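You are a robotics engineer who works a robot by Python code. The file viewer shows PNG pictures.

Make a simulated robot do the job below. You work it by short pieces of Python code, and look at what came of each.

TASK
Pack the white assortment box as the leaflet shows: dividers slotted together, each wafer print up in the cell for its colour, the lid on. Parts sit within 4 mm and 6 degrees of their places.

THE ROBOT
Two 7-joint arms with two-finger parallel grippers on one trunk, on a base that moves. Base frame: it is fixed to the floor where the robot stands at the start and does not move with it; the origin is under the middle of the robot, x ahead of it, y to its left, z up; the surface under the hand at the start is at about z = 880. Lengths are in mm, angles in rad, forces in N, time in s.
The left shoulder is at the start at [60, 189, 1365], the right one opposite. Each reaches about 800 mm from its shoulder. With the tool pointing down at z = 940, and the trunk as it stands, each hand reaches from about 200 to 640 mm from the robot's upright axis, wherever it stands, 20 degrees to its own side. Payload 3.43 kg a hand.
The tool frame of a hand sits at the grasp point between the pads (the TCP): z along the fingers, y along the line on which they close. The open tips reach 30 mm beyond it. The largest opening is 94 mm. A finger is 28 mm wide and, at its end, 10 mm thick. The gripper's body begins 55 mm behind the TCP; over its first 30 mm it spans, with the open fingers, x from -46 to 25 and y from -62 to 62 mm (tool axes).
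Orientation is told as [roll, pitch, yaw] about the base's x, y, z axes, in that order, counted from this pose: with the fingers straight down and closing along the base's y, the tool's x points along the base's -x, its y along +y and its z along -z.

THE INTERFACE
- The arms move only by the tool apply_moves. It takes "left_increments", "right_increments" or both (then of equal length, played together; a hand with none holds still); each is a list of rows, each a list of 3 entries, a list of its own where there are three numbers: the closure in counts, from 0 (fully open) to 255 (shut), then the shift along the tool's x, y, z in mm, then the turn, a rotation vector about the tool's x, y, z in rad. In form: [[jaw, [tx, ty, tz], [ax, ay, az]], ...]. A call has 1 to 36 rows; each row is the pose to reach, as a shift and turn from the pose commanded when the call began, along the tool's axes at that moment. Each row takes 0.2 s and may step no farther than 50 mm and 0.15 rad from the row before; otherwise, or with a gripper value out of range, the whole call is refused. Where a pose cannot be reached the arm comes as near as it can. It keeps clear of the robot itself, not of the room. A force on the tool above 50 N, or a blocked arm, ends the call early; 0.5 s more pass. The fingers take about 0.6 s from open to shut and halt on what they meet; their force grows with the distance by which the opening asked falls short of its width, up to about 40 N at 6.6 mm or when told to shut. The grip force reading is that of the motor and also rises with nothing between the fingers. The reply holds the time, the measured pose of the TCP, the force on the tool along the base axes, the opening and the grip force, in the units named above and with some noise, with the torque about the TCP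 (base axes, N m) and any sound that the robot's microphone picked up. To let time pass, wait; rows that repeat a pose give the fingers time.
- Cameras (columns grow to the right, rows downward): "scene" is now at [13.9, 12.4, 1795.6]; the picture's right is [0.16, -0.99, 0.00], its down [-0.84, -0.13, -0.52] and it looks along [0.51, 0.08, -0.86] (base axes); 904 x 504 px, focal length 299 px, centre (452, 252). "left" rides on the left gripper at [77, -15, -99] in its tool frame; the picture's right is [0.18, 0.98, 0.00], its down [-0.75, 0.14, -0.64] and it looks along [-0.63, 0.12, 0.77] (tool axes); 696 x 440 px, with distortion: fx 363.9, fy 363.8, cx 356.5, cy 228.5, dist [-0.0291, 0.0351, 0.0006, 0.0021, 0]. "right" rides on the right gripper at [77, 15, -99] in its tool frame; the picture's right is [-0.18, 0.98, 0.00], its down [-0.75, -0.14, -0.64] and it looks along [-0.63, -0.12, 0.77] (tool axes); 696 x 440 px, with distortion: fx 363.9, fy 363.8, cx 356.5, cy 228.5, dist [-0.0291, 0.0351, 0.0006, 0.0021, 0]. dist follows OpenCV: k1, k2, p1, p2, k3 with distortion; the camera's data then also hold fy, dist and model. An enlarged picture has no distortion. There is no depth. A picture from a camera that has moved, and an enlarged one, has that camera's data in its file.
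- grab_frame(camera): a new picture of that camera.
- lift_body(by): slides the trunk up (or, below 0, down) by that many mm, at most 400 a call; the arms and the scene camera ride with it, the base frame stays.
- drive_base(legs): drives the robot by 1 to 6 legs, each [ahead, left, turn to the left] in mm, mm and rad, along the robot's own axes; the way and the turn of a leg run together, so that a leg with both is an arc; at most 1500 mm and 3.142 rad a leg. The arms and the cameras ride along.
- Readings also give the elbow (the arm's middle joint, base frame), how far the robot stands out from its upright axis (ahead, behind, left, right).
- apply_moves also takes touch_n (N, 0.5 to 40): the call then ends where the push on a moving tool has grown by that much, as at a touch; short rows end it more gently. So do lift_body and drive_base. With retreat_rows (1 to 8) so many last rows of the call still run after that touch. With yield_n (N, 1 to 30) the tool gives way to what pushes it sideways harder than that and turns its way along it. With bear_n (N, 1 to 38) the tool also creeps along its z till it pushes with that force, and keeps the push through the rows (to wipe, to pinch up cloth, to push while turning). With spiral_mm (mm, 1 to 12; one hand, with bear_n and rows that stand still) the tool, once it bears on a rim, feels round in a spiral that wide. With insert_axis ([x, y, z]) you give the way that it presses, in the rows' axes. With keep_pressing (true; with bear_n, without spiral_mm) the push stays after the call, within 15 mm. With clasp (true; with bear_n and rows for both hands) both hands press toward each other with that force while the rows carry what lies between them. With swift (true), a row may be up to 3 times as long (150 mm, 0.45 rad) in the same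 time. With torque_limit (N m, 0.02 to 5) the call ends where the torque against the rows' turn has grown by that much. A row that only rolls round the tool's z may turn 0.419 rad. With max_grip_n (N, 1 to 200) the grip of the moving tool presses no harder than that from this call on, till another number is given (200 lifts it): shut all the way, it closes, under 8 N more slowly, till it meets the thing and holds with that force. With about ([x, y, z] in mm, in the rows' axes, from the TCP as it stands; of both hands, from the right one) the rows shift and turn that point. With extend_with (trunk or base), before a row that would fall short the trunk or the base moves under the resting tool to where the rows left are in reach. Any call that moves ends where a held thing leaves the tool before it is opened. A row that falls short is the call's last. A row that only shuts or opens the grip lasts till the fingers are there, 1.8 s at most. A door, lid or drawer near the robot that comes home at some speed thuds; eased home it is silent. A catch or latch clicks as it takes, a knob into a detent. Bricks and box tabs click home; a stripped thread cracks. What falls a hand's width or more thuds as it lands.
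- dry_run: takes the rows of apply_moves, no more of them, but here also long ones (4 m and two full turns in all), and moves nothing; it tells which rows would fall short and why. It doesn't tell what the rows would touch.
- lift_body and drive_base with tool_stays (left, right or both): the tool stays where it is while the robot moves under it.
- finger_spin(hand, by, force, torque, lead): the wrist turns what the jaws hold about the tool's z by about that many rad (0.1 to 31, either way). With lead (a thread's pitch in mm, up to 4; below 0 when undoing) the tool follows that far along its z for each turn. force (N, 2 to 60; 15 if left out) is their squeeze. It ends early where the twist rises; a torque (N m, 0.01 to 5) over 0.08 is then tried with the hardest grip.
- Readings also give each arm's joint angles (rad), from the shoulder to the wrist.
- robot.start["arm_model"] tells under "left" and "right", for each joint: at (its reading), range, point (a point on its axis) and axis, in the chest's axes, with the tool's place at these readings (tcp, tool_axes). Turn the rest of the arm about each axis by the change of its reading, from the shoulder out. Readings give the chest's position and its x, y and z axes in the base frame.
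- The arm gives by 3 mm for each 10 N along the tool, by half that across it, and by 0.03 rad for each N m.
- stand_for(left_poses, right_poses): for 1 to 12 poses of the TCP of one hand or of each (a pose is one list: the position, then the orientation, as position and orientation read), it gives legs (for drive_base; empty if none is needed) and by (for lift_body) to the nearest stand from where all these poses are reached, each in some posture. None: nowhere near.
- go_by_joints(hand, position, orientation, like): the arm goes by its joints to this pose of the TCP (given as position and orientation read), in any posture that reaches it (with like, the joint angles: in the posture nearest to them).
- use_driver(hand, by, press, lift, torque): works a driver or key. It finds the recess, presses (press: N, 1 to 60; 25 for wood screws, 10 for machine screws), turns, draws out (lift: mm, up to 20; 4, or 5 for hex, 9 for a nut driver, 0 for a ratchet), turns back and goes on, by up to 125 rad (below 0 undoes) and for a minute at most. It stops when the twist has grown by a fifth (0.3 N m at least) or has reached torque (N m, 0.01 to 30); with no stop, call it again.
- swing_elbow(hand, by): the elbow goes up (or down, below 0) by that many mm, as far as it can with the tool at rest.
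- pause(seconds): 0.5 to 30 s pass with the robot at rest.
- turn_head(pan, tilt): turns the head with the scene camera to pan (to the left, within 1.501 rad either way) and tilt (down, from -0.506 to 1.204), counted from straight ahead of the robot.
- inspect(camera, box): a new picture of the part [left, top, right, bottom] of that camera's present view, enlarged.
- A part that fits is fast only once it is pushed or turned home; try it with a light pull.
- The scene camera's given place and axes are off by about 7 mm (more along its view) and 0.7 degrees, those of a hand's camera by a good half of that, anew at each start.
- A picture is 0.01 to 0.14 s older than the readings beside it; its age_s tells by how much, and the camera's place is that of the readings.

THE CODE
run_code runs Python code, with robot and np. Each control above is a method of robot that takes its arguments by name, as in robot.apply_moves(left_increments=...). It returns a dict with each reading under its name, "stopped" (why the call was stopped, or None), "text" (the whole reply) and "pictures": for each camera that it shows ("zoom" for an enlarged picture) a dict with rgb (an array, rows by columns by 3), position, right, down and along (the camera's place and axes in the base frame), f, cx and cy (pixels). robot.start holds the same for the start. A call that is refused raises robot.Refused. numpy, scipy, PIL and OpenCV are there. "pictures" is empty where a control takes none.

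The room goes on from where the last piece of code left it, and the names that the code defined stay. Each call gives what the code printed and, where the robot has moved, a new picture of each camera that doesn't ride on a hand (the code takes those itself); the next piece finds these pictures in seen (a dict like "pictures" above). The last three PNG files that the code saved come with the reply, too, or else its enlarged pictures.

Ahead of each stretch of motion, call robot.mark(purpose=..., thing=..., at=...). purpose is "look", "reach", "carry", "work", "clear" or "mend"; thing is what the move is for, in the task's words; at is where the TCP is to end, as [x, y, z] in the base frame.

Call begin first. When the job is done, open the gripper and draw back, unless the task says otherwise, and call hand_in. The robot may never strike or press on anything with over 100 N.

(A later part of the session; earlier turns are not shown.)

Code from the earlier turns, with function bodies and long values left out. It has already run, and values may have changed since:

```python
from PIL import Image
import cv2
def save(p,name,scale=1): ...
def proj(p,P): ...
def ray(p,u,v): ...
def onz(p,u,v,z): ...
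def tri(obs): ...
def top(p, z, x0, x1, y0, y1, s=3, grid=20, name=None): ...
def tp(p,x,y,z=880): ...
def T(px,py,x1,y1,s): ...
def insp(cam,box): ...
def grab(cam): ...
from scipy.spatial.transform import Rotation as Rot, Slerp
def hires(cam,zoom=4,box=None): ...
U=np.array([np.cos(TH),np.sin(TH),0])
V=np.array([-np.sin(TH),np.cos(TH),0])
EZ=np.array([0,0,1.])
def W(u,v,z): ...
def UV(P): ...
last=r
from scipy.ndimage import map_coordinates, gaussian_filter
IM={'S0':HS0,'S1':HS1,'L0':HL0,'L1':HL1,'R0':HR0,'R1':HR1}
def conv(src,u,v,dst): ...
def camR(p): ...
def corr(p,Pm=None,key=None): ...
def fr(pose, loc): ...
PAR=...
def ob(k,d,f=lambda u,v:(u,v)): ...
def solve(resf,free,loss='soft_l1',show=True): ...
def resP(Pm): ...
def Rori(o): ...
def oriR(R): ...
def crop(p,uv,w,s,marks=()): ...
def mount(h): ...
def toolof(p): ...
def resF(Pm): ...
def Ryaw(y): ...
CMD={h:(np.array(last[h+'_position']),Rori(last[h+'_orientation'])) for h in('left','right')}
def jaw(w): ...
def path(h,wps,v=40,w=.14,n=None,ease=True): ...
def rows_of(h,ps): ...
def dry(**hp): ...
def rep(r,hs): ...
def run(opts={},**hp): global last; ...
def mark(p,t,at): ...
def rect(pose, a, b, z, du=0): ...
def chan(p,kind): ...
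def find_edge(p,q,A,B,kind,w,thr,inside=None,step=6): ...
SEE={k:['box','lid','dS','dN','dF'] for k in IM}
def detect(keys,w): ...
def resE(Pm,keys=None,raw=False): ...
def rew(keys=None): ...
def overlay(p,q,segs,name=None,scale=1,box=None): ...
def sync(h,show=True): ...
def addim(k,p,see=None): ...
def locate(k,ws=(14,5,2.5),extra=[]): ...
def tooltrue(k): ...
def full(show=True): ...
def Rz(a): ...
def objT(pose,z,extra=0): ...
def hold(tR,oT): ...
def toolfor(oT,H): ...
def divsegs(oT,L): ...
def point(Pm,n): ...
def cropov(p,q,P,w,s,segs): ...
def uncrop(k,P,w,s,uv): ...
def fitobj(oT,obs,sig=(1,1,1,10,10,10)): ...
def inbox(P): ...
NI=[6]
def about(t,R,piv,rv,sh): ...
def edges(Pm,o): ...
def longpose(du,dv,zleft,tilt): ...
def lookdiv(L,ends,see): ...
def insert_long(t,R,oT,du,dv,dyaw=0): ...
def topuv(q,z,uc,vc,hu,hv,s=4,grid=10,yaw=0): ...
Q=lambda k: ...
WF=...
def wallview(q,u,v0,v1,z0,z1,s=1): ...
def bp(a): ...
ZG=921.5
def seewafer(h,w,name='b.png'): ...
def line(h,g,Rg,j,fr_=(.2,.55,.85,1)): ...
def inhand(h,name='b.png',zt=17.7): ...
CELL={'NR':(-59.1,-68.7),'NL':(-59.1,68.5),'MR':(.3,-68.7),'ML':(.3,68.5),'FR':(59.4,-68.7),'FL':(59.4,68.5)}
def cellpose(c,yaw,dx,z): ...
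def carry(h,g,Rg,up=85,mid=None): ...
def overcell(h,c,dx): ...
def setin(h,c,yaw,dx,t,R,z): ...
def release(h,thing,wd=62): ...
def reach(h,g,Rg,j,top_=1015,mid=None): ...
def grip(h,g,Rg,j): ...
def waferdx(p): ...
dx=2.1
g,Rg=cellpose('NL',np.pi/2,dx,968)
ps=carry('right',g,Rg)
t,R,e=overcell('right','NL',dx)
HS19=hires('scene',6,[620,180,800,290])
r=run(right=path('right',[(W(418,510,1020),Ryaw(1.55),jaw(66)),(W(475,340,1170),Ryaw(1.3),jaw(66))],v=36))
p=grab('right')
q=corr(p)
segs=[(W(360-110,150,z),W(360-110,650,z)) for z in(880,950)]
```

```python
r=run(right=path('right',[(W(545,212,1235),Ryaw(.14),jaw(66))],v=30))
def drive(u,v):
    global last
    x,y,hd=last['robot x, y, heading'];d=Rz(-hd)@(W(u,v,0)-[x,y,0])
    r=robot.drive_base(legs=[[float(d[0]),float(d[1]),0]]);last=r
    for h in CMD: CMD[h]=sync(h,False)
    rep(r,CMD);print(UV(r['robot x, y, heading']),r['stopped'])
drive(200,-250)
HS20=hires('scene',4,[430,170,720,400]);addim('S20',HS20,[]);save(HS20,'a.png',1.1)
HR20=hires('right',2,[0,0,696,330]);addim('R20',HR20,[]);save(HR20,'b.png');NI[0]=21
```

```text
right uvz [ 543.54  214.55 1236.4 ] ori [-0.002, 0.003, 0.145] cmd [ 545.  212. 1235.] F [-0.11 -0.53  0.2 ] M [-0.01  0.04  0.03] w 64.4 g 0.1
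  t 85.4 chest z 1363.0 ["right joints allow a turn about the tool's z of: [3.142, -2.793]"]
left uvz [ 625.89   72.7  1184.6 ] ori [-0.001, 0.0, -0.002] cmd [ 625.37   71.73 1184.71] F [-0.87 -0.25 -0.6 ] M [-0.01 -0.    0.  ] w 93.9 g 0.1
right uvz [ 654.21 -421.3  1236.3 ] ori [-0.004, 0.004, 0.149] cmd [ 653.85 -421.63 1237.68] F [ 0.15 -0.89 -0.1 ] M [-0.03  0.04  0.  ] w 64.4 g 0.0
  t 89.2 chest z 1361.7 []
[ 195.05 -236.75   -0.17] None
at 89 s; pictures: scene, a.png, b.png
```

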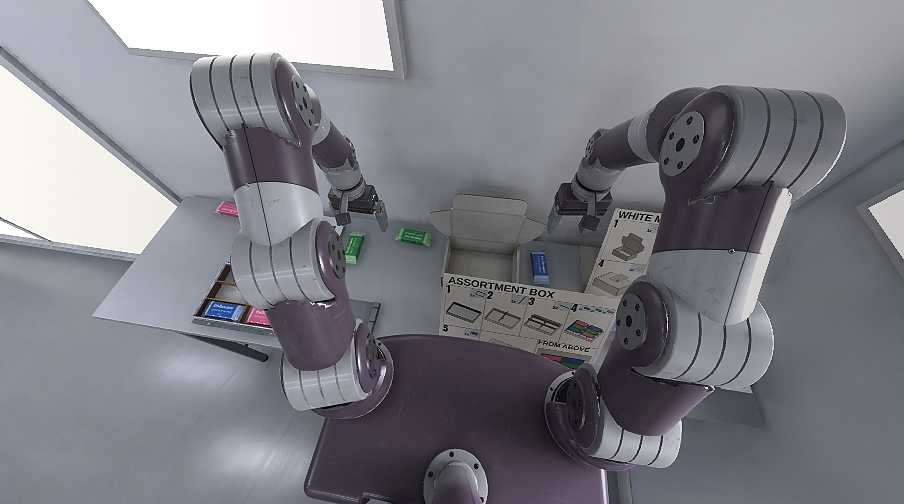

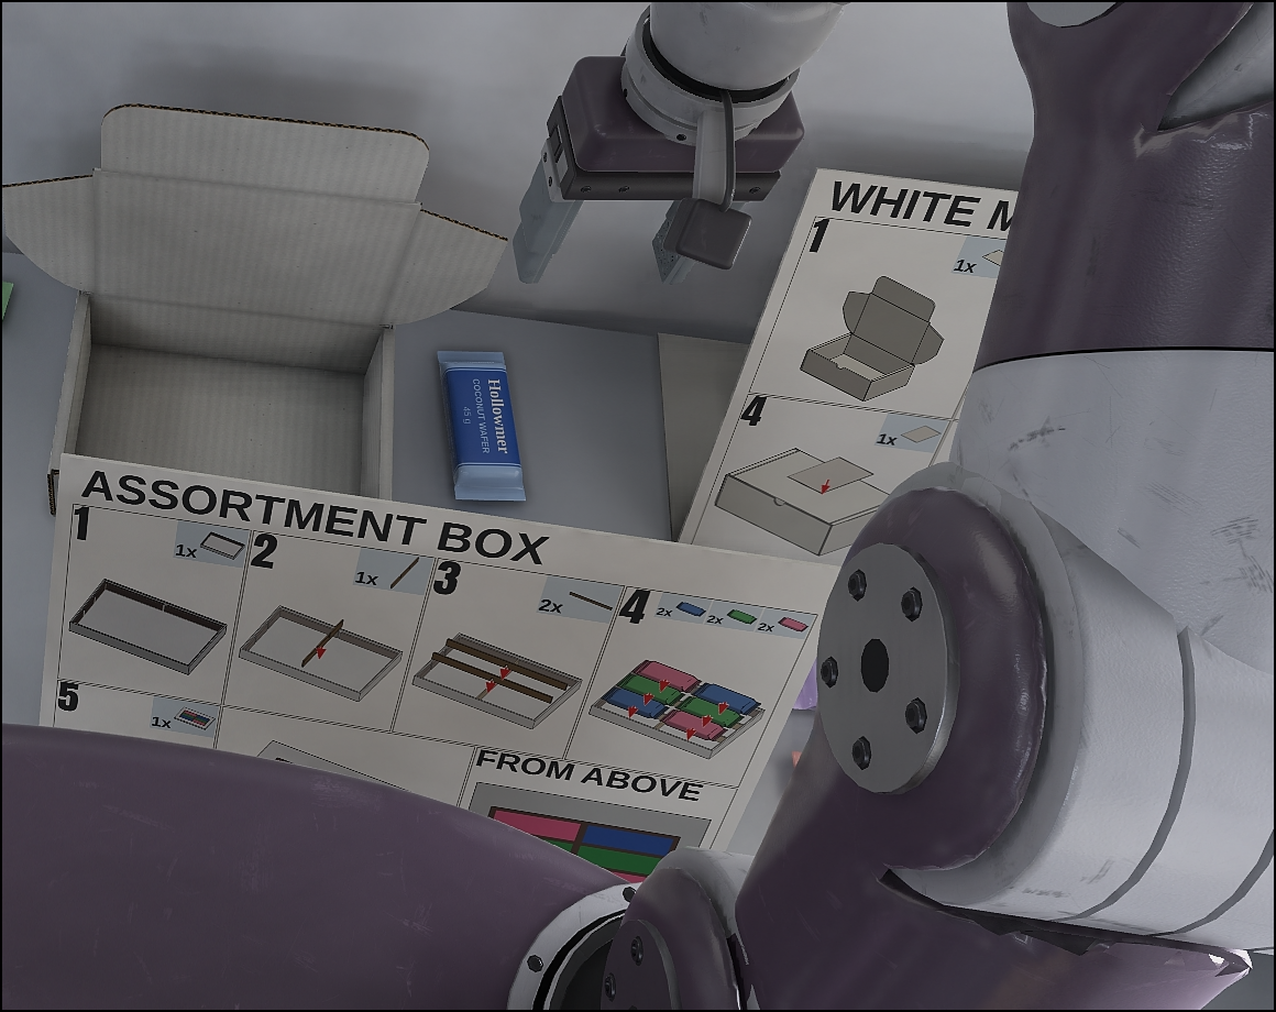

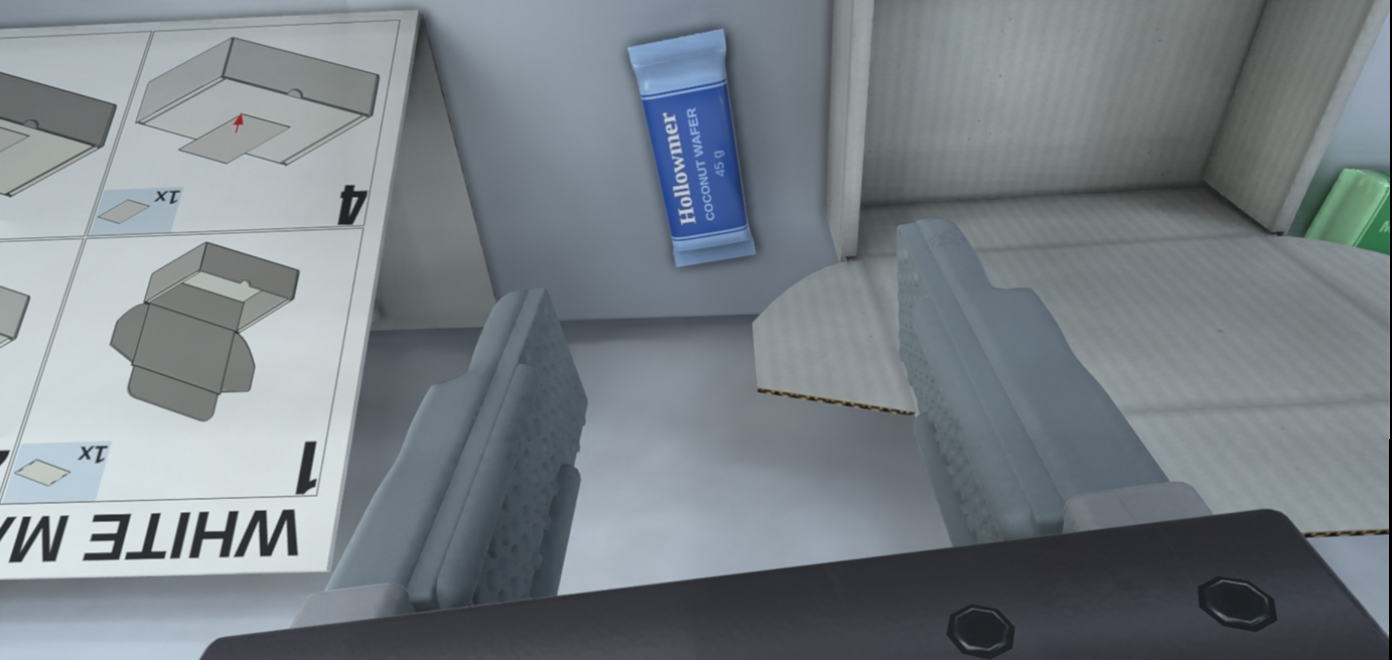

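```python
a=Q('S19');b=Q('S20');c=Q('R20')
def tr(n,obs):X,e=tri(obs);print(n,UV(X),e);return X
FT=tr('flap tip',[(a,1119/1.3,322/1.3),(b,508/1.1,239/1.1),(c,757,390)])
FL_=tr('flap low',[(a,997/1.3,405/1.3),(b,487/1.1,285/1.1),(c,752,323)])
tr('left flap tip',[(a,186/1.3,228/1.3),(Q('S0'),1157,163)])
tr('2nd leaflet top',[(b,818/1.1,168/1.1),(c,329,570)])
tr('leaflet top',[(a,705/1.3,691/1.3),(b,62/1.1,454/1.1)]);print('leaflet top right',UV(onz(b,830/1.1,567/1.1,1143)))
cs=[tr('crimp',[(b,x[0]/1.1,x[1]/1.1),(c,x[2],x[3])]) for x in((437,351,756,254),(503,352,676,267),(526,501,627,47),(456,499,725,29))]
cs=[UV(onz(c,u,v,892)) for u,v in((756,254),(676,267),(627,47),(725,29))];m=np.mean(cs,0);d=cs[0]+cs[1]-cs[2]-cs[3];WF['blue2']=w=[m[0],m[1],np.arctan2(d[1],d[0])];print(w)
# gripper bulk, from earlier scene pictures
def intool(k,uv,tR):
    o,d=ray(Q(k),*uv);return tR[1].T@(o-tR[0]),tR[1].T@d
T9=tooltrue('R9')
for uv in((1010,530),(1003,590),(1008,612),(1052,615),(1358,592),(1352,642),(1285,607)):
    o,d=intool('S9',uv,T9);print(uv,[(o+d*(z-o[2])/d[2]).round(0) for z in(-60,-90,-120)])
```

```text
flap tip [ 763.52 -410.36 1075.9 ] [0.2, 0.7, 0.6]
flap low [ 762.36 -410.31 1021.58] [0.3, 1.0, 1.0]
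left flap tip [ 756.27  -69.33 1075.07] [0.1, 0.1]
2nd leaflet top [ 802.11 -586.75 1138.75] [0.2, 0.2]
leaflet top [ 527.84 -151.52 1144.44] [0.7, 0.7]
leaflet top right [ 526.14 -559.69 1143.  ]
crimp [ 782.56 -403.    897.45] [0.1, 0.1]
crimp [ 789.53 -454.47  897.88] [0.1, 0.1]
crimp [ 663.67 -472.44  894.85] [0.1, 0.1]
crimp [ 656.35 -420.1   897.1 ] [0.6, 0.6]
[np.float64(724.8581428579888), np.float64(-437.4434217424372), np.float64(0.13467869144255362)]
R9 tool [496.36 150.62 923.45] [   0.76    3.81 1576.3 ]
(1010, 530) [array([-40., -30., -60.]), array([-49., -14., -90.]), array([ -57.,    2., -120.])]
(1003, 590) [array([-44.,   4., -60.]), array([-52.,  18., -90.]), array([ -60.,   32., -120.])]
(1008, 612) [array([-42.,  15., -60.]), array([-50.,  29., -90.]), array([ -58.,   43., -120.])]
(1052, 615) [array([-21.,  13., -60.]), array([-30.,  27., -90.]), array([ -39.,   42., -120.])]
(1358, 592) [array([126., -21., -60.]), array([112.,  -5., -90.]), array([  98.,   10., -120.])]
(1352, 642) [array([121.,   6., -60.]), array([107.,  21., -90.]), array([  92.,   35., -120.])]
(1285, 607) [array([ 91.,  -7., -60.]), array([ 78.,   7., -90.]), array([  64.,   22., -120.])]
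at 89 s; pictures: none, as the robot has not moved
```

```python
LEAN=.12
def leanR(yaw,a):  # fingers point a little forward (tool -x), the hand leans toward its camera side
    R=Ryaw(yaw);return R@Rot.from_rotvec([0,-a,0]).as_matrix()
Rg=leanR(w[2],LEAN);print(UV(Rg[:,2]))
tip=fr([w[0],w[1],w[2]*1000],[-19,0,891.5]);g=tip-Rg[:,2]*30
ps=path('right',[(g-Rg[:,2]*190,Rg,jaw(66)),(g-Rg[:,2]*55,Rg,jaw(66))],v=22);dry(right=ps+[(g,Rg,jaw(66))])
mark('reach','blue wafer',g)
r=run(right=ps);t,R=sync('right');p=seewafer('right',w);print(UV(r['right_elbow']))
Zs=insp('scene',[490,190,620,300]);save(Zs,'a.png')
```

```text
[ 0.12  0.02 -0.99]
every row is in reach
right uvz [ 695.62 -440.94  976.8 ] ori [-0.004, -0.119, 0.13] cmd [ 695.95 -441.36  975.89] F [ 0.56 -0.92 -0.3 ] M [ 0.01 -0.03  0.01] w 64.4 g 0.1
  t 92.4 chest z 1363.5 ["right joints allow a turn about the tool's z of: [3.316, -2.618]"]
right cam-derived [ 696.3  -443.92  975.49] [  -3.27 -118.98  129.09] minus cmd [ 0.35 -2.56 -0.4 ]
[ 561.52 -442.39 1430.8 ]
at 92 s; pictures: scene, b.png, a.png
```

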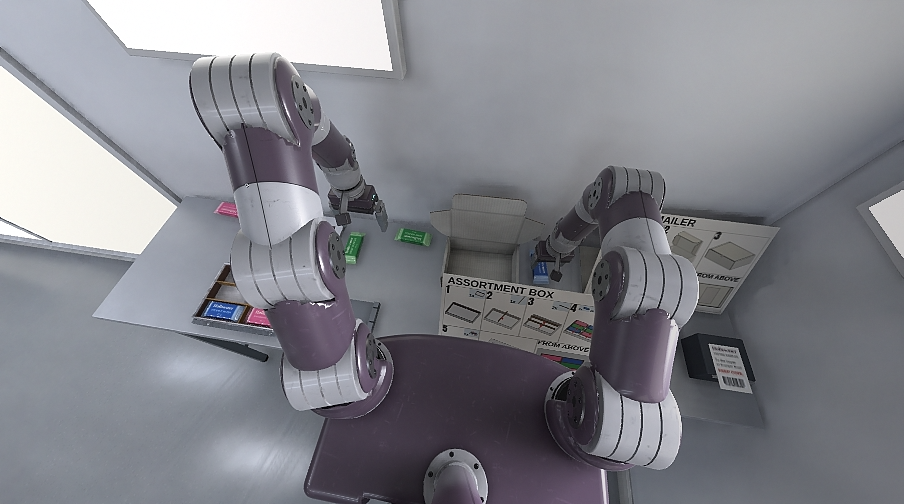

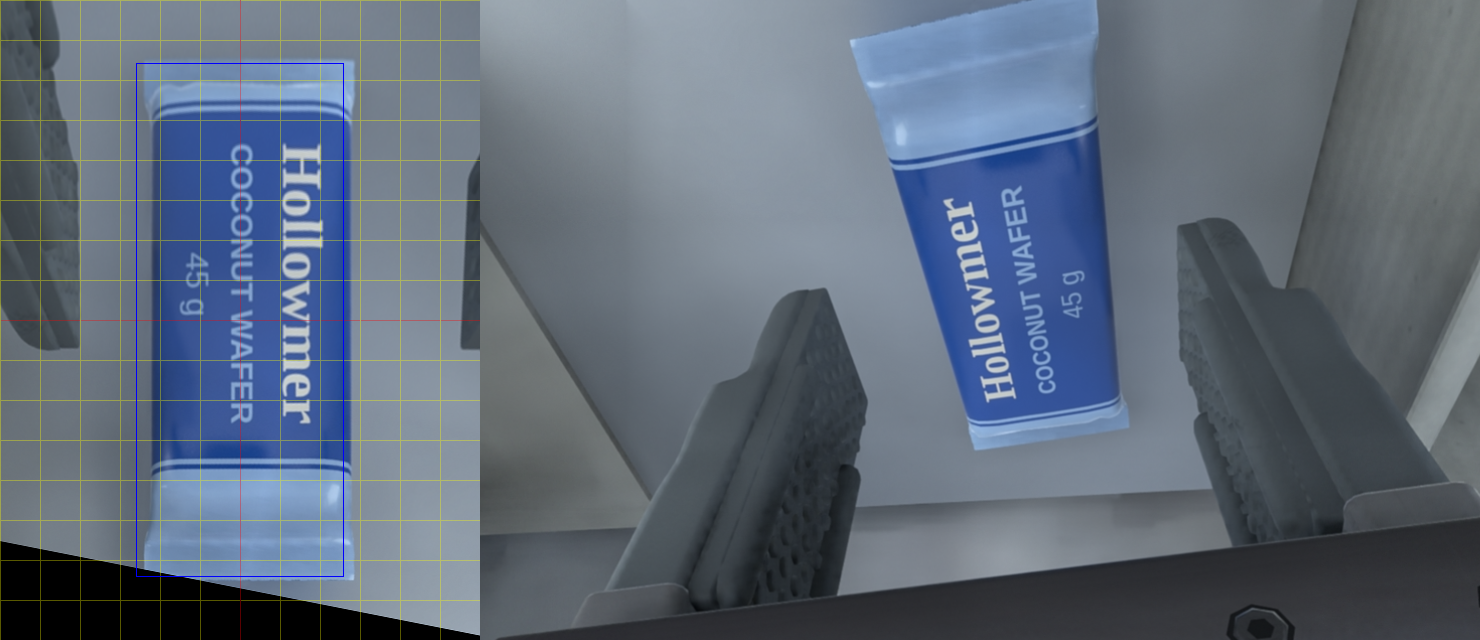

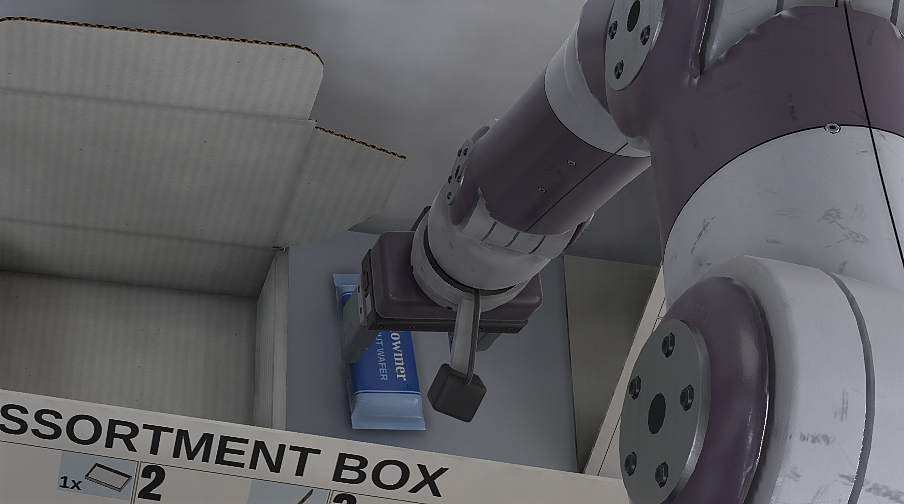

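```python
g=g+EZ*1
r=run(right=[(g-Rg[:,2]*d,Rg,jaw(66)) for d in(47,31,15,4,0)])
assert np.linalg.norm(r['right_wrist_force'])<3
r=run(dict(max_grip_n=8),right=[(g,Rg,255)])
t,R=sync('right');p=hires('right',2,[0,0,696,330])
def waferfit(p,Rw,c0):
    """wafer top's middle in the tool frame from the two inner white lines; Rw: wafer axes in tool frame"""
    q=corr(p);t,R=toolof(p);xs=np.arange(-58,58,.1)
    loc=np.stack(np.broadcast_arrays(xs[:,None],np.linspace(-15,15,31)[None],0.),-1)
    uv=proj(q,t+(c0+loc@Rw.T)@R.T)
    I=np.median(map_coordinates(p['rgb'].astype(float).min(2),[uv[...,1],uv[...,0]],order=1),1)
    g_=gaussian_filter(I,3)-gaussian_filter(I,14)
    _,i,j=max((min(g_[i],g_[j]),i,j) for i in range(len(xs)) for j in range(i+795,min(i+838,len(xs))))
    i=i-6+np.argmax(g_[i-6:i+7]);j=j-6+np.argmax(g_[j-6:j+7])
    o=R.T@(q['position']-t);c=c0+Rw@[(xs[i]+xs[j])/2,0,0];c2=o+(c-o)*81.8/(xs[j]-xs[i]);print('lines',xs[i],xs[j],c,c2);return c2
Rw=Rg.T@Ryaw(w[2]);cw=waferfit(p,Rw,Rg.T@(W(w[0],w[1],904.7)-g));save(p,'a.png',.7)
```

```text
right uvz [ 702.06 -440.67  921.6 ] ori [-0.004, -0.119, 0.13] cmd [ 702.47 -440.48  922.28] F [ 0.33 -0.15  0.  ] M [ 0.05 -0.02  0.01] w 64.4 g 0.1
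  t 93.6 chest z 1363.5 ["right joints allow a turn about the tool's z of: [3.316, -2.618]"]
right uvz [ 702.22 -441.05  921.4 ] ori [0.004, -0.121, 0.13] cmd [ 702.47 -440.48  922.28] F [ 0.12 -0.08 -0.1 ] M [0.02 0.02 0.04] w 49.4 g 11.1
  t 95.0 chest z 1363.5 ["right joints allow a turn about the tool's z of: [3.316, -2.618]"]
right cam-derived [ 703.95 -442.34  921.86] [   4.26 -121.    128.57] minus cmd [ 1.48 -1.86 -0.43]
lines -42.799999999999784 39.70000000000138 [-21.86  -0.    20.35] [-21.07   0.09  19.35]
at 95 s; pictures: scene, a.png
```

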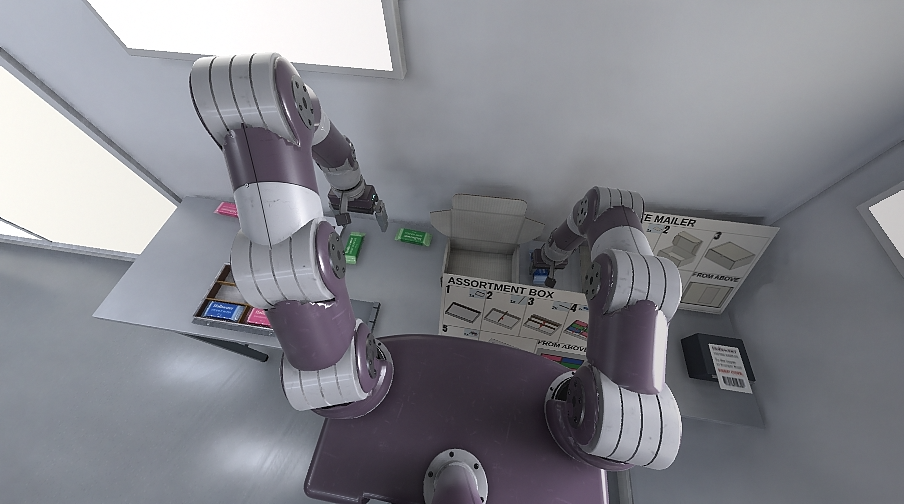

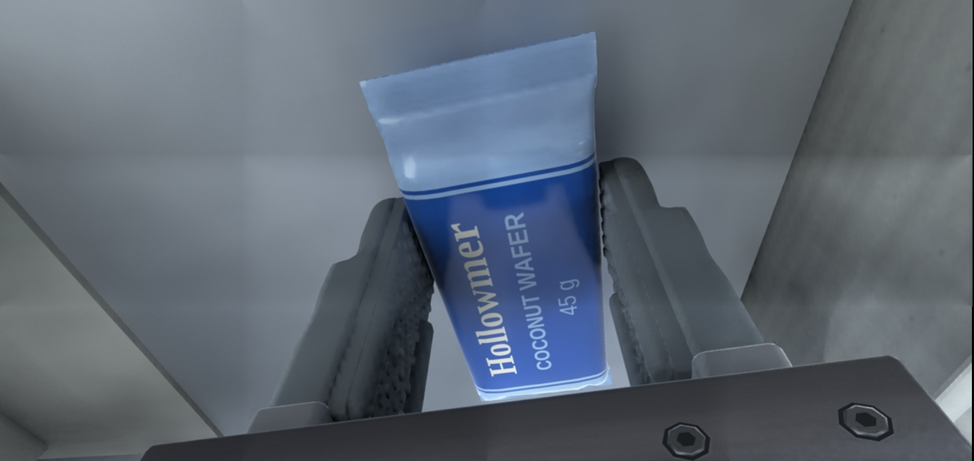

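```python
mark('carry','blue wafer',fr(PAR['box'],[59.4,-92,949]))
r=run(right=[(g+EZ*6,Rg,255)]+path('right',[(g+EZ*18-V*6,Rg,255),(g+EZ*45-V*34-U*12,Rg,255),(W(686,-474,1130),Rg,255),(W(655,-440,1240),Rg,255)],v=22))
p=hires('right',2,[0,0,696,330]);cw=waferfit(p,Rw,cw)
assert 47<r['right_grip_width']<52 and r['right_position'][2]>1230
drive(205,415)
HS21=hires('scene',5,[340,190,680,350]);addim('S21',HS21,['lid']);locate('S21',(10,4));save(HS21,'a.png',.9);NI[0]=22
```

```text
right uvz [ 654.07 -442.31 1239.5 ] ori [0.005, -0.12, 0.128] cmd [ 655. -440. 1240.] F [-0.38 -0.16 -0.2 ] M [-0.02 -0.03 -0.02] w 49.6 g 8.3
  t 99.1 chest z 1362.3 ["right joints allow a turn about the tool's z of: [3.142, -2.793]"]
lines -40.89999999999976 40.9000000000014 [-21.07   0.09  19.35] [-21.07   0.09  19.35]
left uvz [ 631.66  719.83 1183.8 ] ori [0.001, 0.001, 0.004] cmd [ 633.09  718.06 1185.51] F [ 0.28 -0.46  0.3 ] M [0.   0.   0.01] w 93.9 g 0.0
right uvz [ 664.51  206.   1239.5 ] ori [0.005, -0.117, 0.134] cmd [ 664.08  205.42 1239.43] F [-0.07 -0.21  0.3 ] M [-0.    0.01 -0.03] w 49.6 g 8.1
  t 103.3 chest z 1363.6 []
[207.43 409.05  -0.16] None
S21 [-0.24  0.1  -0.03  0.3  -0.43 -0.  ] [('lid', [0, 1, 2, 3, 4, 5, 6, 7], 0.15)]
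at 103 s; pictures: scene, a.png
```

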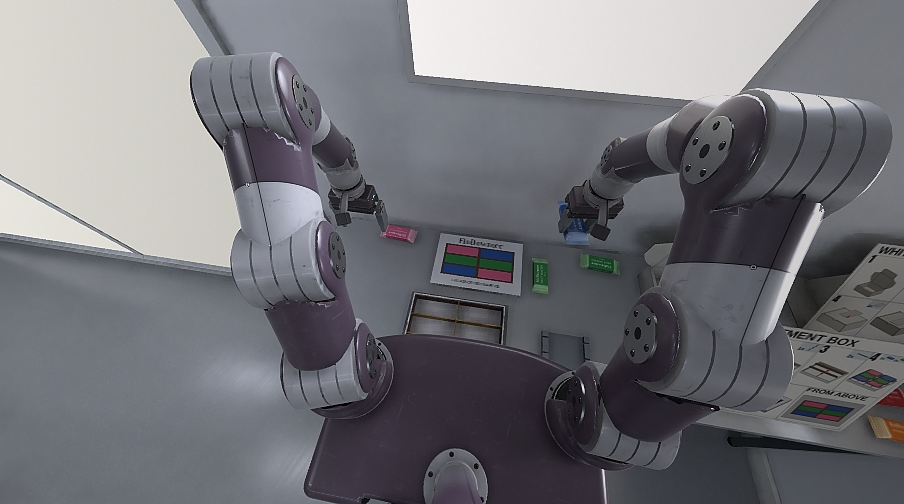

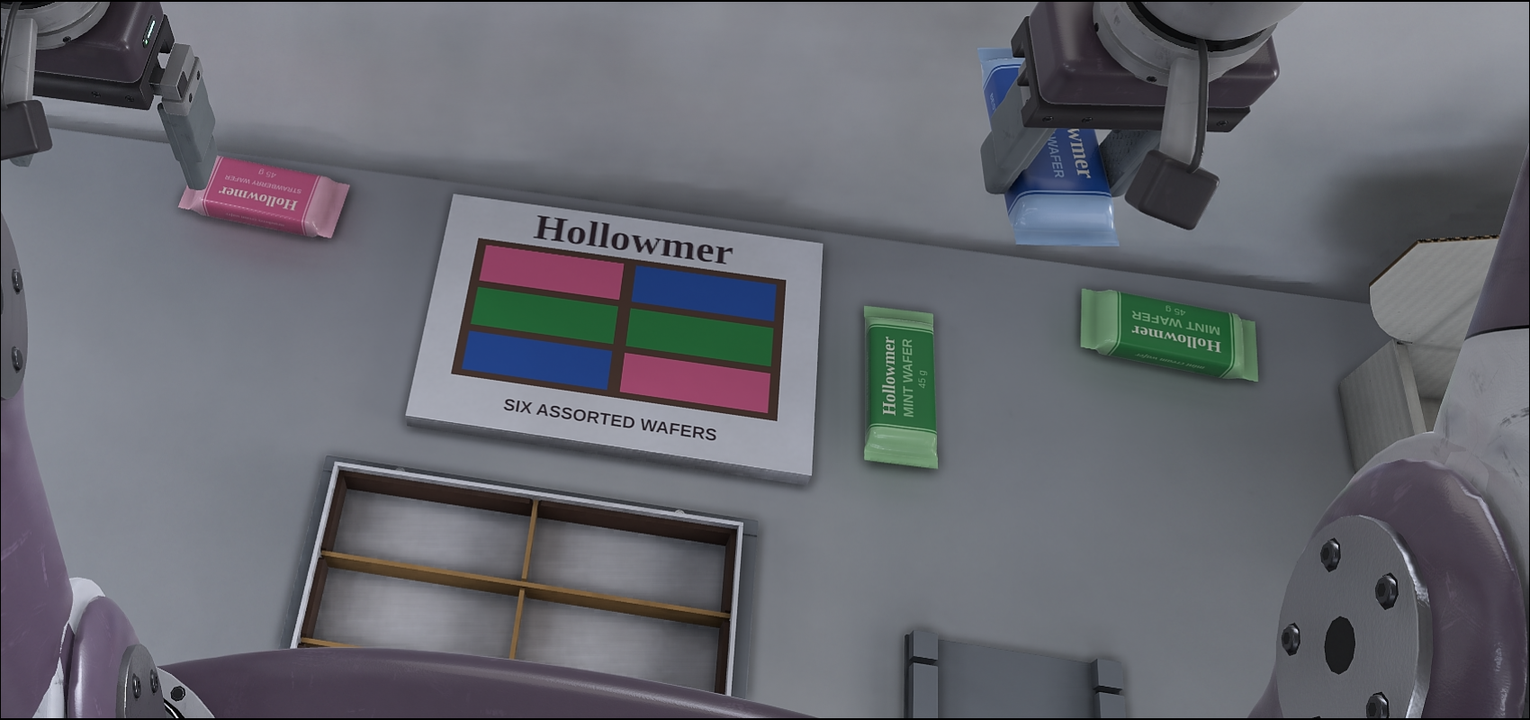

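```python
SEE['S21']=['lid','box','dS2','dF2'];locate('S21',(4,3),['box','dS2','dF2']);print(PAR['box'],PAR['dS2'],PAR['dF2'])
def cellpose(c,yaw,hd,z):
    cw,Rw=hd;Rg=Ryaw(yaw+PAR['box'][2]*1e-3)@Rw.T;g=fr(PAR['box'],[*CELL[c],0])-Rg@cw;g[2]=z;return g,Rg
def overcell(h,c,hd):
    n=NI[0];NI[0]+=1;k=f'H{n}';see=['box','dS2','dF2','dN2','lid']
    addim(k,hires(h,3,[0,0,696,330]),see);locate(k,(12,4,2.5));t,R=tooltrue(k)
    e=inbox(t+R@hd[0])[:2]-CELL[c];print('wafer off cell',e);waferfit(IM[k],hd[1],hd[0])
    a=overlay(IM[k],Q(k),sum([edges(PAR,o) for o in see],[]))
    uv=proj(corr(grab('scene')),fr(PAR['box'],[*CELL[c],915]));z=insp('scene',[uv[0]-45,uv[1]-25,uv[0]+45,uv[1]+25])
    Image.fromarray(np.hstack([cv2.resize(a,(1063,504),interpolation=cv2.INTER_AREA),z['rgb'][:504,150:750].astype(np.uint8)])).save('b.png')
    return t,R,e
hd=(cw*[1,0,1],Rw)
g,Rg=cellpose('FR',np.pi/2,hd,972)
ps=path('right',[(g+EZ*45,Rg,255),(g,Rg,255)],v=27);dry(right=ps)
mark('carry','blue wafer',g-EZ*23)
r=run(right=ps);t,R,e=overcell('right','FR',hd)
```

```text
S21 [-0.21  0.13 -0.04  0.31 -0.47  0.02] [('lid', [0, 1, 2, 3, 4, 5, 6, 7], 0.12), ('box', [0, 1, 2, 4, 5, 8, 9, 10], 0.27), ('dS2', [0, 1, 2], 0.35), ('dF2', [0, 1, 2, 3], 0.06)]
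[470.38 457.44   5.26] [470.4  456.8    7.42 908.05] [500.6  457.02   5.31 908.05]
every row is in reach
right uvz [530.08 365.91 971.8 ] ori [0.004, -0.121, 1.571] cmd [530.26 365.82 972.  ] F [ 0.23 -0.16 -0.8 ] M [ 0.    0.   -0.01] w 49.6 g 8.2
  t 107.3 chest z 1363.6 ["right joints allow a turn about the tool's z of: [6.283, -1.396]"]
H22 [ 0.35  0.09  1.2  -1.15 -2.29 -1.31] [('box', [1, 3], 0.54), ('dS2', [0, 2], 0.21), ('dF2', [3], 2.37), ('dN2', [1, 3], 0.63), ('lid', [1, 3, 5, 7], 0.37)]
H22 tool [532.58 367.35 970.93] [  -0.95 -121.73 1572.53]
wafer off cell [2.42 1.55]
lines -40.799999999999756 40.9000000000014 [-21.02   0.    19.35] [-21.13  -0.01  19.49]
at 107 s; pictures: scene, b.png
```

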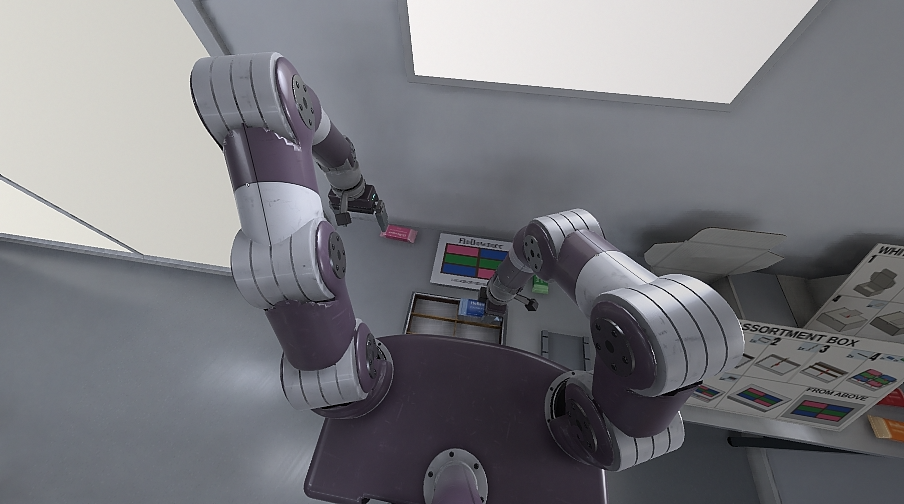

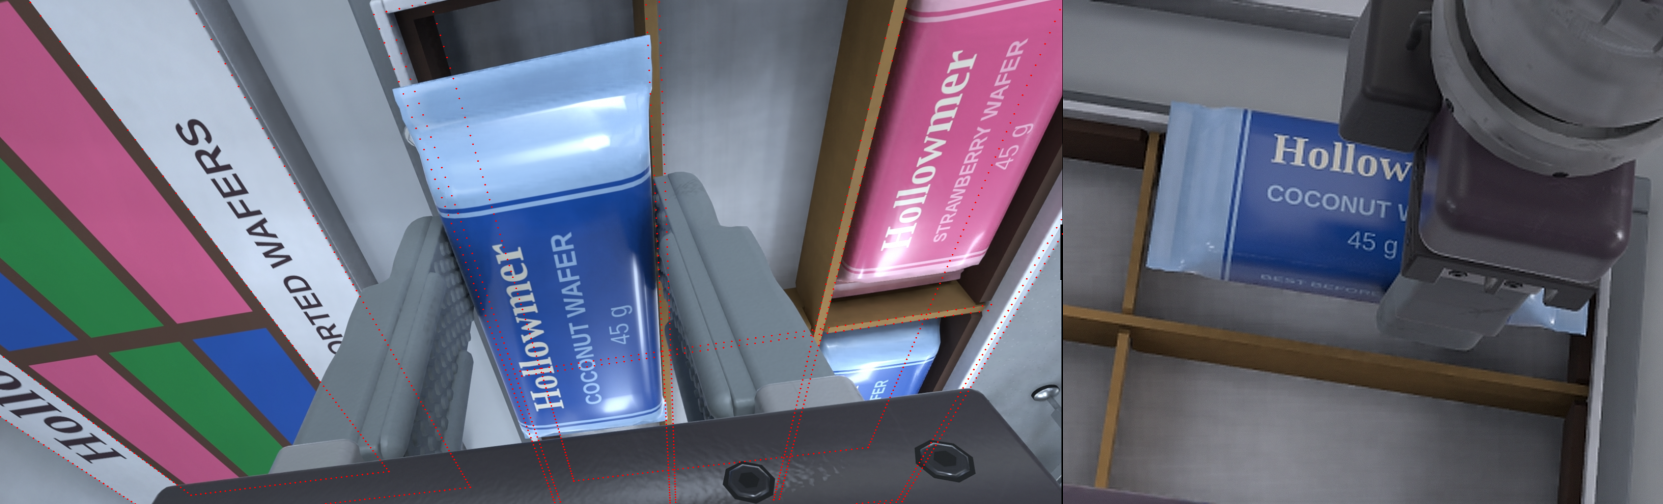

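```python
def scenecell(c,z,s=5):
    n=NI[0];NI[0]+=1;k=f'S{n}'
    uv=proj(corr(grab('scene')),fr(PAR['box'],[60,0,915]))
    addim(k,hires('scene',6,[int(uv[0]-70),int(uv[1]-75),int(uv[0]+70),int(uv[1]+55)]),['box','lid','dF2']);locate(k,(5,3))
    b=UV(fr(PAR['box'],[*CELL[c],0]));im=topuv(Q(k),z,b[0],b[1],50,80,s,0,PAR['box'][2]*1e-3)
    cv2.rectangle(im,(int((80-64.3)*s),int((50-26)*s)),(int((80+64.3)*s),int((50+26)*s)),(255,255,0),1)
    return im
Image.fromarray(scenecell('FR',(t+R@hd[0])[2]-12.7)).save('b.png')
```

```text
S23 [-0.45  0.19  0.16  0.5   0.07  0.15] [('box', [0, 1, 2, 4, 5, 8, 9, 10], 0.22), ('lid', [0, 1, 2, 3, 5, 6, 7], 0.14), ('dF2', [0, 1, 2, 3], 0.09)]
at 107 s; pictures: b.png
```

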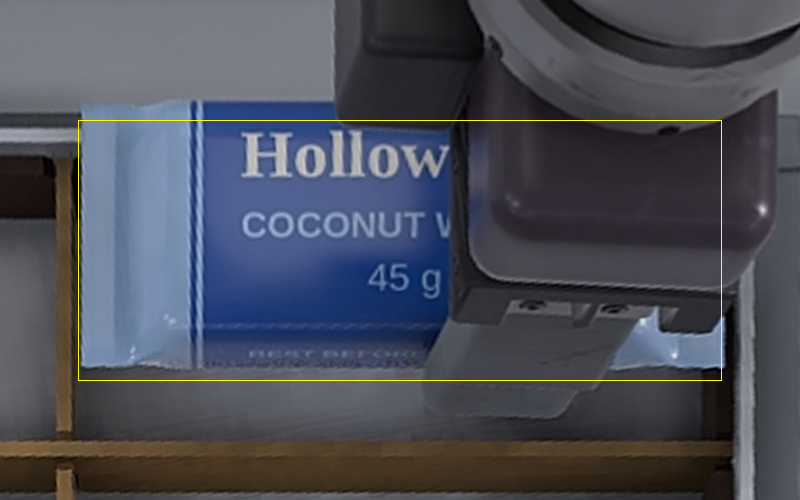

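```python
def setin(h,t,R,e,z):
    p0,R0=CMD[h];g=p0-U*e[0]-V*e[1]+EZ*(z-t[2])
    r=run(dict(touch_n=3),**{h:line(h,g,R0,255,(.25,.5,.75,.92,1))})
    assert r[h+'_position'][2]<z+3 and not r['stopped']
    return r
r=setin('right',t,R,(2.4,-.4),948.8)
r=release('right','blue wafer')
p=grab('right');save(p,'a.png',1.2)
```

```text
right uvz [528.24 366.   949.  ] ori [0.004, -0.121, 1.573] cmd [527.86 366.22 949.87] F [ 0.3   0.05 -1.1 ] M [-0.02 -0.   -0.02] w 49.6 g 8.2
  t 108.7 chest z 1363.6 ["right joints allow a turn about the tool's z of: [6.283, -1.396]"]
right uvz [528.1  366.18 970.  ] ori [0.004, -0.119, 1.571] cmd [527.86 366.22 969.87] F [-0.23  0.16 -0.6 ] M [-0.01 -0.    0.  ] w 64.4 g 0.0
  t 110.2 chest z 1363.6 ["right joints allow a turn about the tool's z of: [6.283, -1.396]"]
at 110 s; pictures: scene, a.png
```

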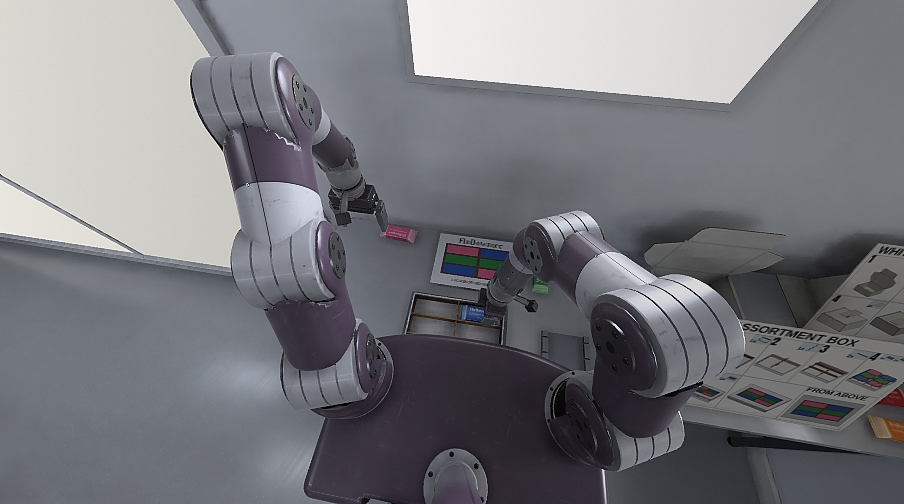

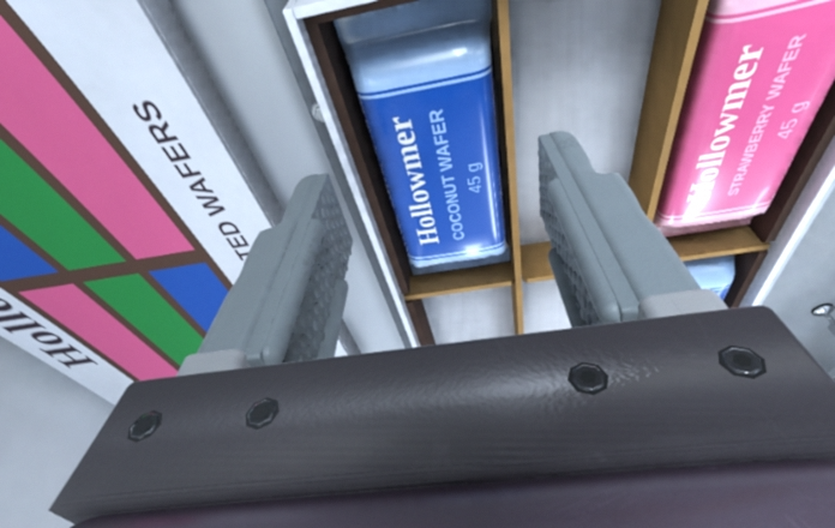

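```python
w=WF['green1'];g=W(w[0],w[1],ZG);Rg=Ryaw(w[2])
ps=reach('right',g+EZ*50,Rg,jaw(68),1005);dry(right=ps+[(g,Rg,jaw(68))])
mark('reach','green wafer',g)
r=run(right=ps);t,R=sync('right');p=seewafer('right',w)
```

```text
every row is in reach
right uvz [699.96 205.04 972.9 ] ori [0.0, -0.003, 0.025] cmd [700.5 205.9 971.5] F [-0.02  0.71  0.  ] M [0.03 0.01 0.01] w 67.8 g 0.0
  t 113.5 chest z 1363.8 ["right joints allow a turn about the tool's z of: [2.967, -2.967]"]
right cam-derived [701.69 204.95 971.42] [ 0.22 -1.61 24.83] minus cmd [ 1.19 -0.95 -0.08]
at 114 s; pictures: scene, b.png
```

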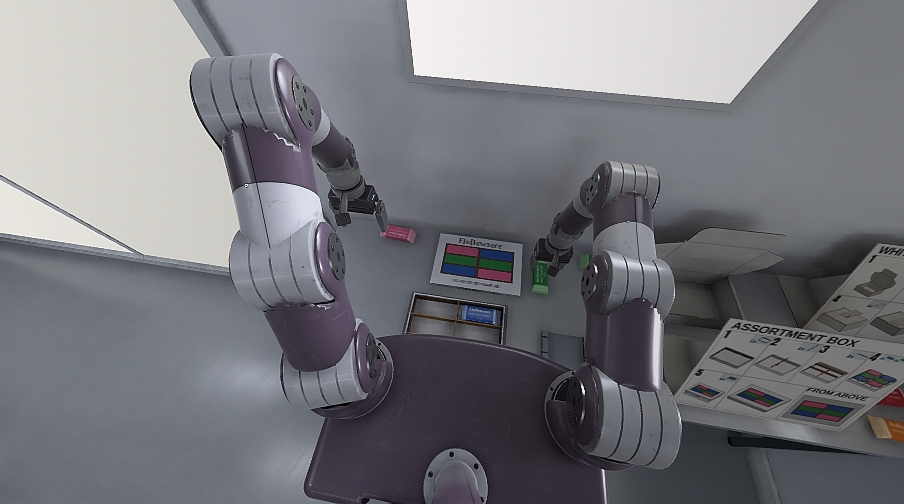

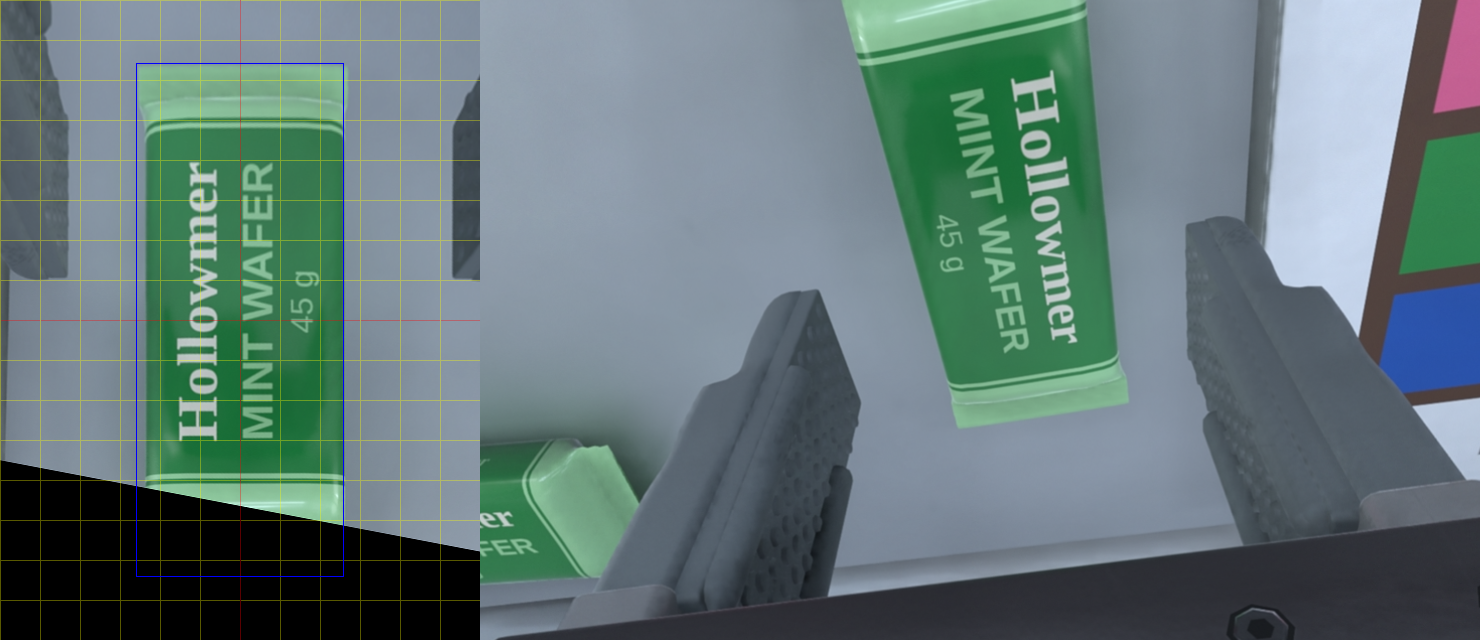

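```python
r=grip('right',g-U*1,Rg,jaw(68))
assert 47<r['right_grip_width']<52
t,R=sync('right');p=hires('right',2,[0,0,696,330]);cw=waferfit(p,np.eye(3),np.array([0,0,t[2]-904.7]));hd=(cw*[1,0,1],np.eye(3))
assert abs(cw[0])<5
g,Rg=cellpose('ML',-np.pi/2,hd,968)
ps=carry('right',g,Rg);rr=robot.dry_run(right_increments=rows_of('right',ps+[(g-EZ*28,Rg,255)]));print(rr['text'])
assert 'every row' in rr['text']
mark('carry','green wafer',g-EZ*27)
r=run(right=ps)
def overcell(h,c,hd):
    n=NI[0];NI[0]+=1;k=f'H{n}';see=['box','dS2','dF2','dN2','lid']
    addim(k,hires(h,3,[0,0,696,330]),see);locate(k,(12,4,2.5));t,R=tooltrue(k)
    e=inbox(t+R@hd[0])[:2]-CELL[c];print('wafer off cell',e);waferfit(IM[k],hd[1],hd[0])
    a=overlay(IM[k],Q(k),sum([edges(PAR,o) for o in see],[]))
    Image.fromarray(np.hstack([scenecell(c,(t+R@hd[0])[2]-12.7),cv2.resize(a,(1054,500),interpolation=cv2.INTER_AREA)[:,130:930]])).save('b.png')
    return t,R,e
PAR['dN2'][:3]=PAR['box']+[-29.3,0,0]
t,R,e=overcell('right','ML',hd)
```

```text
right uvz [700.35 206.93 922.  ] ori [0.0, -0.003, 0.025] cmd [699.5 205.9 921.5] F [ 0.16 -0.38 -0.5 ] M [0.03 0.01 0.04] w 67.8 g 0.0
  t 115.1 chest z 1363.0 ["right joints allow a turn about the tool's z of: [2.967, -2.967]"]
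right uvz [700.57 206.86 922.  ] ori [0.0, -0.004, 0.025] cmd [699.5 205.9 921.5] F [0.18 0.13 0.1 ] M [-0.01 -0.    0.02] w 49.6 g 8.6
  t 117.2 chest z 1363.1 ["right joints allow a turn about the tool's z of: [2.967, -2.967]"]
right cam-derived [701.57 204.74 922.46] [-0.51 -5.87 26.68] minus cmd [ 2.07 -1.16  0.96]
lines -40.19999999999975 42.200000000001424 [ 1.    0.   17.76] [ 1.52  0.07 16.93]
every row is in reach
right uvz [470.61 524.97 968.5 ] ori [-0.001, -0.002, -1.561] cmd [470.33 524.42 968.  ] F [-0.39 -0.07  0.5 ] M [-0.    0.03  0.03] w 49.6 g 8.1
  t 121.2 chest z 1364.6 ["right joints allow a turn about the tool's z of: [0.524, -5.585]"]
H24 [ 1.43  0.04 -0.44  0.19 -1.43 -0.16] [('box', [1, 3, 5, 7, 9], 0.43), ('dS2', [1], 1.42), ('dF2', [1], 0.31), ('lid', [3, 7], 0.23)]
H24 tool [472.36 523.99 969.05] [   -2.04     0.48 -1562.34]
wafer off cell [ 1.99 -0.44]
lines -50.49999999999989 31.200000000001268 [-8.13  0.   16.93] [-8.23 -0.01 17.06]
S25 [-0.09  0.07  0.02  0.22 -0.52 -0.47] [('box', [1, 2, 5, 6, 9, 10], 0.34), ('lid', [0, 1, 3, 4, 5], 0.2), ('dF2', [1, 3], 0.2)]
at 121 s; pictures: scene, b.png
```

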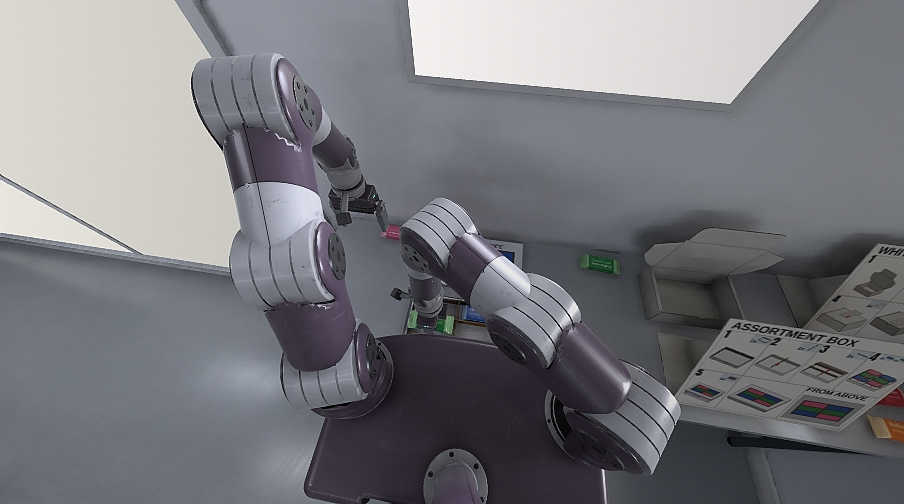

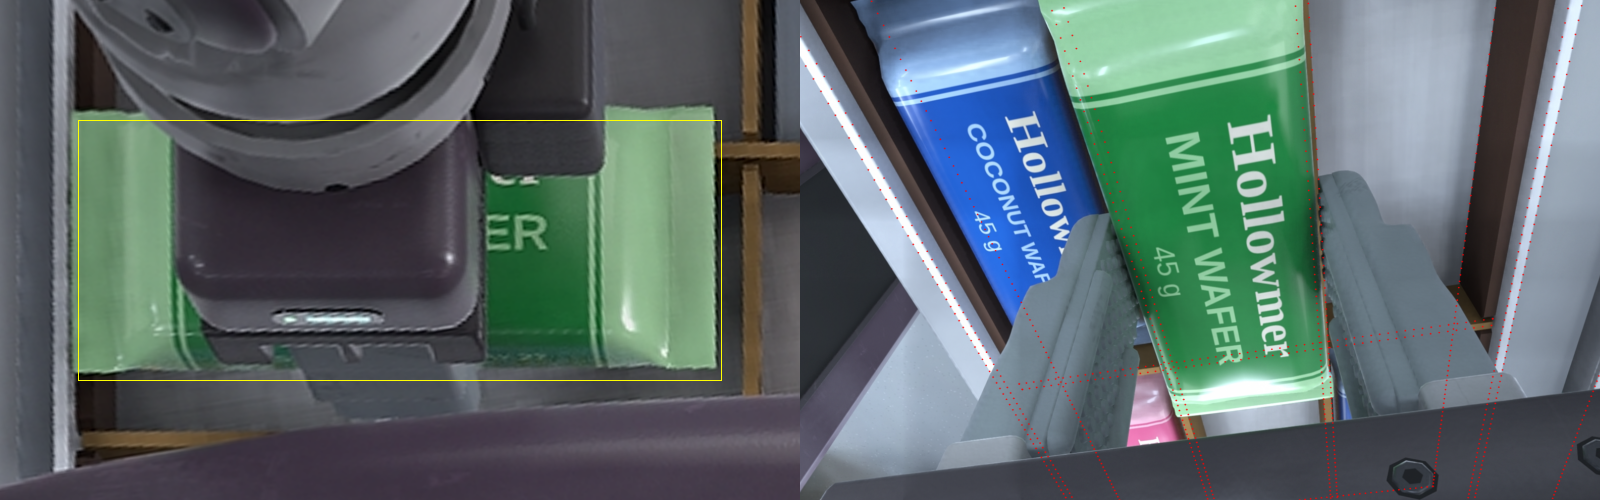

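```python
r=setin('right',t,R,(2.0,.8),940.8)
r=release('right','green wafer')
p=grab('right');save(p,'a.png',1.2)
Image.fromarray(np.hstack([topuv(Q('S21'),892,w_[0],w_[1],80,40,4,10,w_[2]) for w_ in(WF['green2'],WF['pink2'])])).save('b.png')
HL26=hires('left',2,[0,0,696,330]);addim('L26',HL26,['lid']);locate('L26',(8,3));NI[0]=27;save(HL26,'c.png',.8)
def bp(a):return (gaussian_filter(a,2)-gaussian_filter(a,12))[15:-15,15:-15]
HL1w=Q('L1')
print([(u,round(float(np.corrcoef(bp(wallview(HL1w,u,640,800,885,960)).ravel(),bp(wallview(Q('L26'),u,640,800,885,960)).ravel())[0,1]),2)) for u in range(832,880,3)])
```

```text
right uvz [468.18 524.97 938.9 ] ori [-0.001, -0.002, -1.561] cmd [468.33 523.62 939.75] F [-0.1   0.59 -1.3 ] M [-0.   -0.05  0.  ] w 49.6 g 8.3
  t 123.0 chest z 1364.6 ["right joints allow a turn about the tool's z of: [0.524, -5.585]"]
right uvz [469.46 523.97 959.2 ] ori [-0.002, 0.001, -1.569] cmd [468.33 523.62 959.75] F [-0.53 -0.49  0.6 ] M [0.   0.05 0.01] w 64.4 g 0.1
  t 124.4 chest z 1364.5 ["right joints allow a turn about the tool's z of: [0.524, -5.585]"]
L26 [ 0.69 -0.29  0.57  0.06  1.23  0.36] [('lid', [1, 2, 5, 6], 0.15)]
[(832, -0.0), (835, 0.14), (838, 0.33), (841, 0.5), (844, 0.56), (847, 0.59), (850, 0.56), (853, 0.22), (856, 0.06), (859, 0.13), (862, 0.18), (865, 0.18), (868, 0.12), (871, 0.06), (874, 0.02), (877, 0.02)]
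at 124 s; pictures: scene, a.png, b.png, c.png
```

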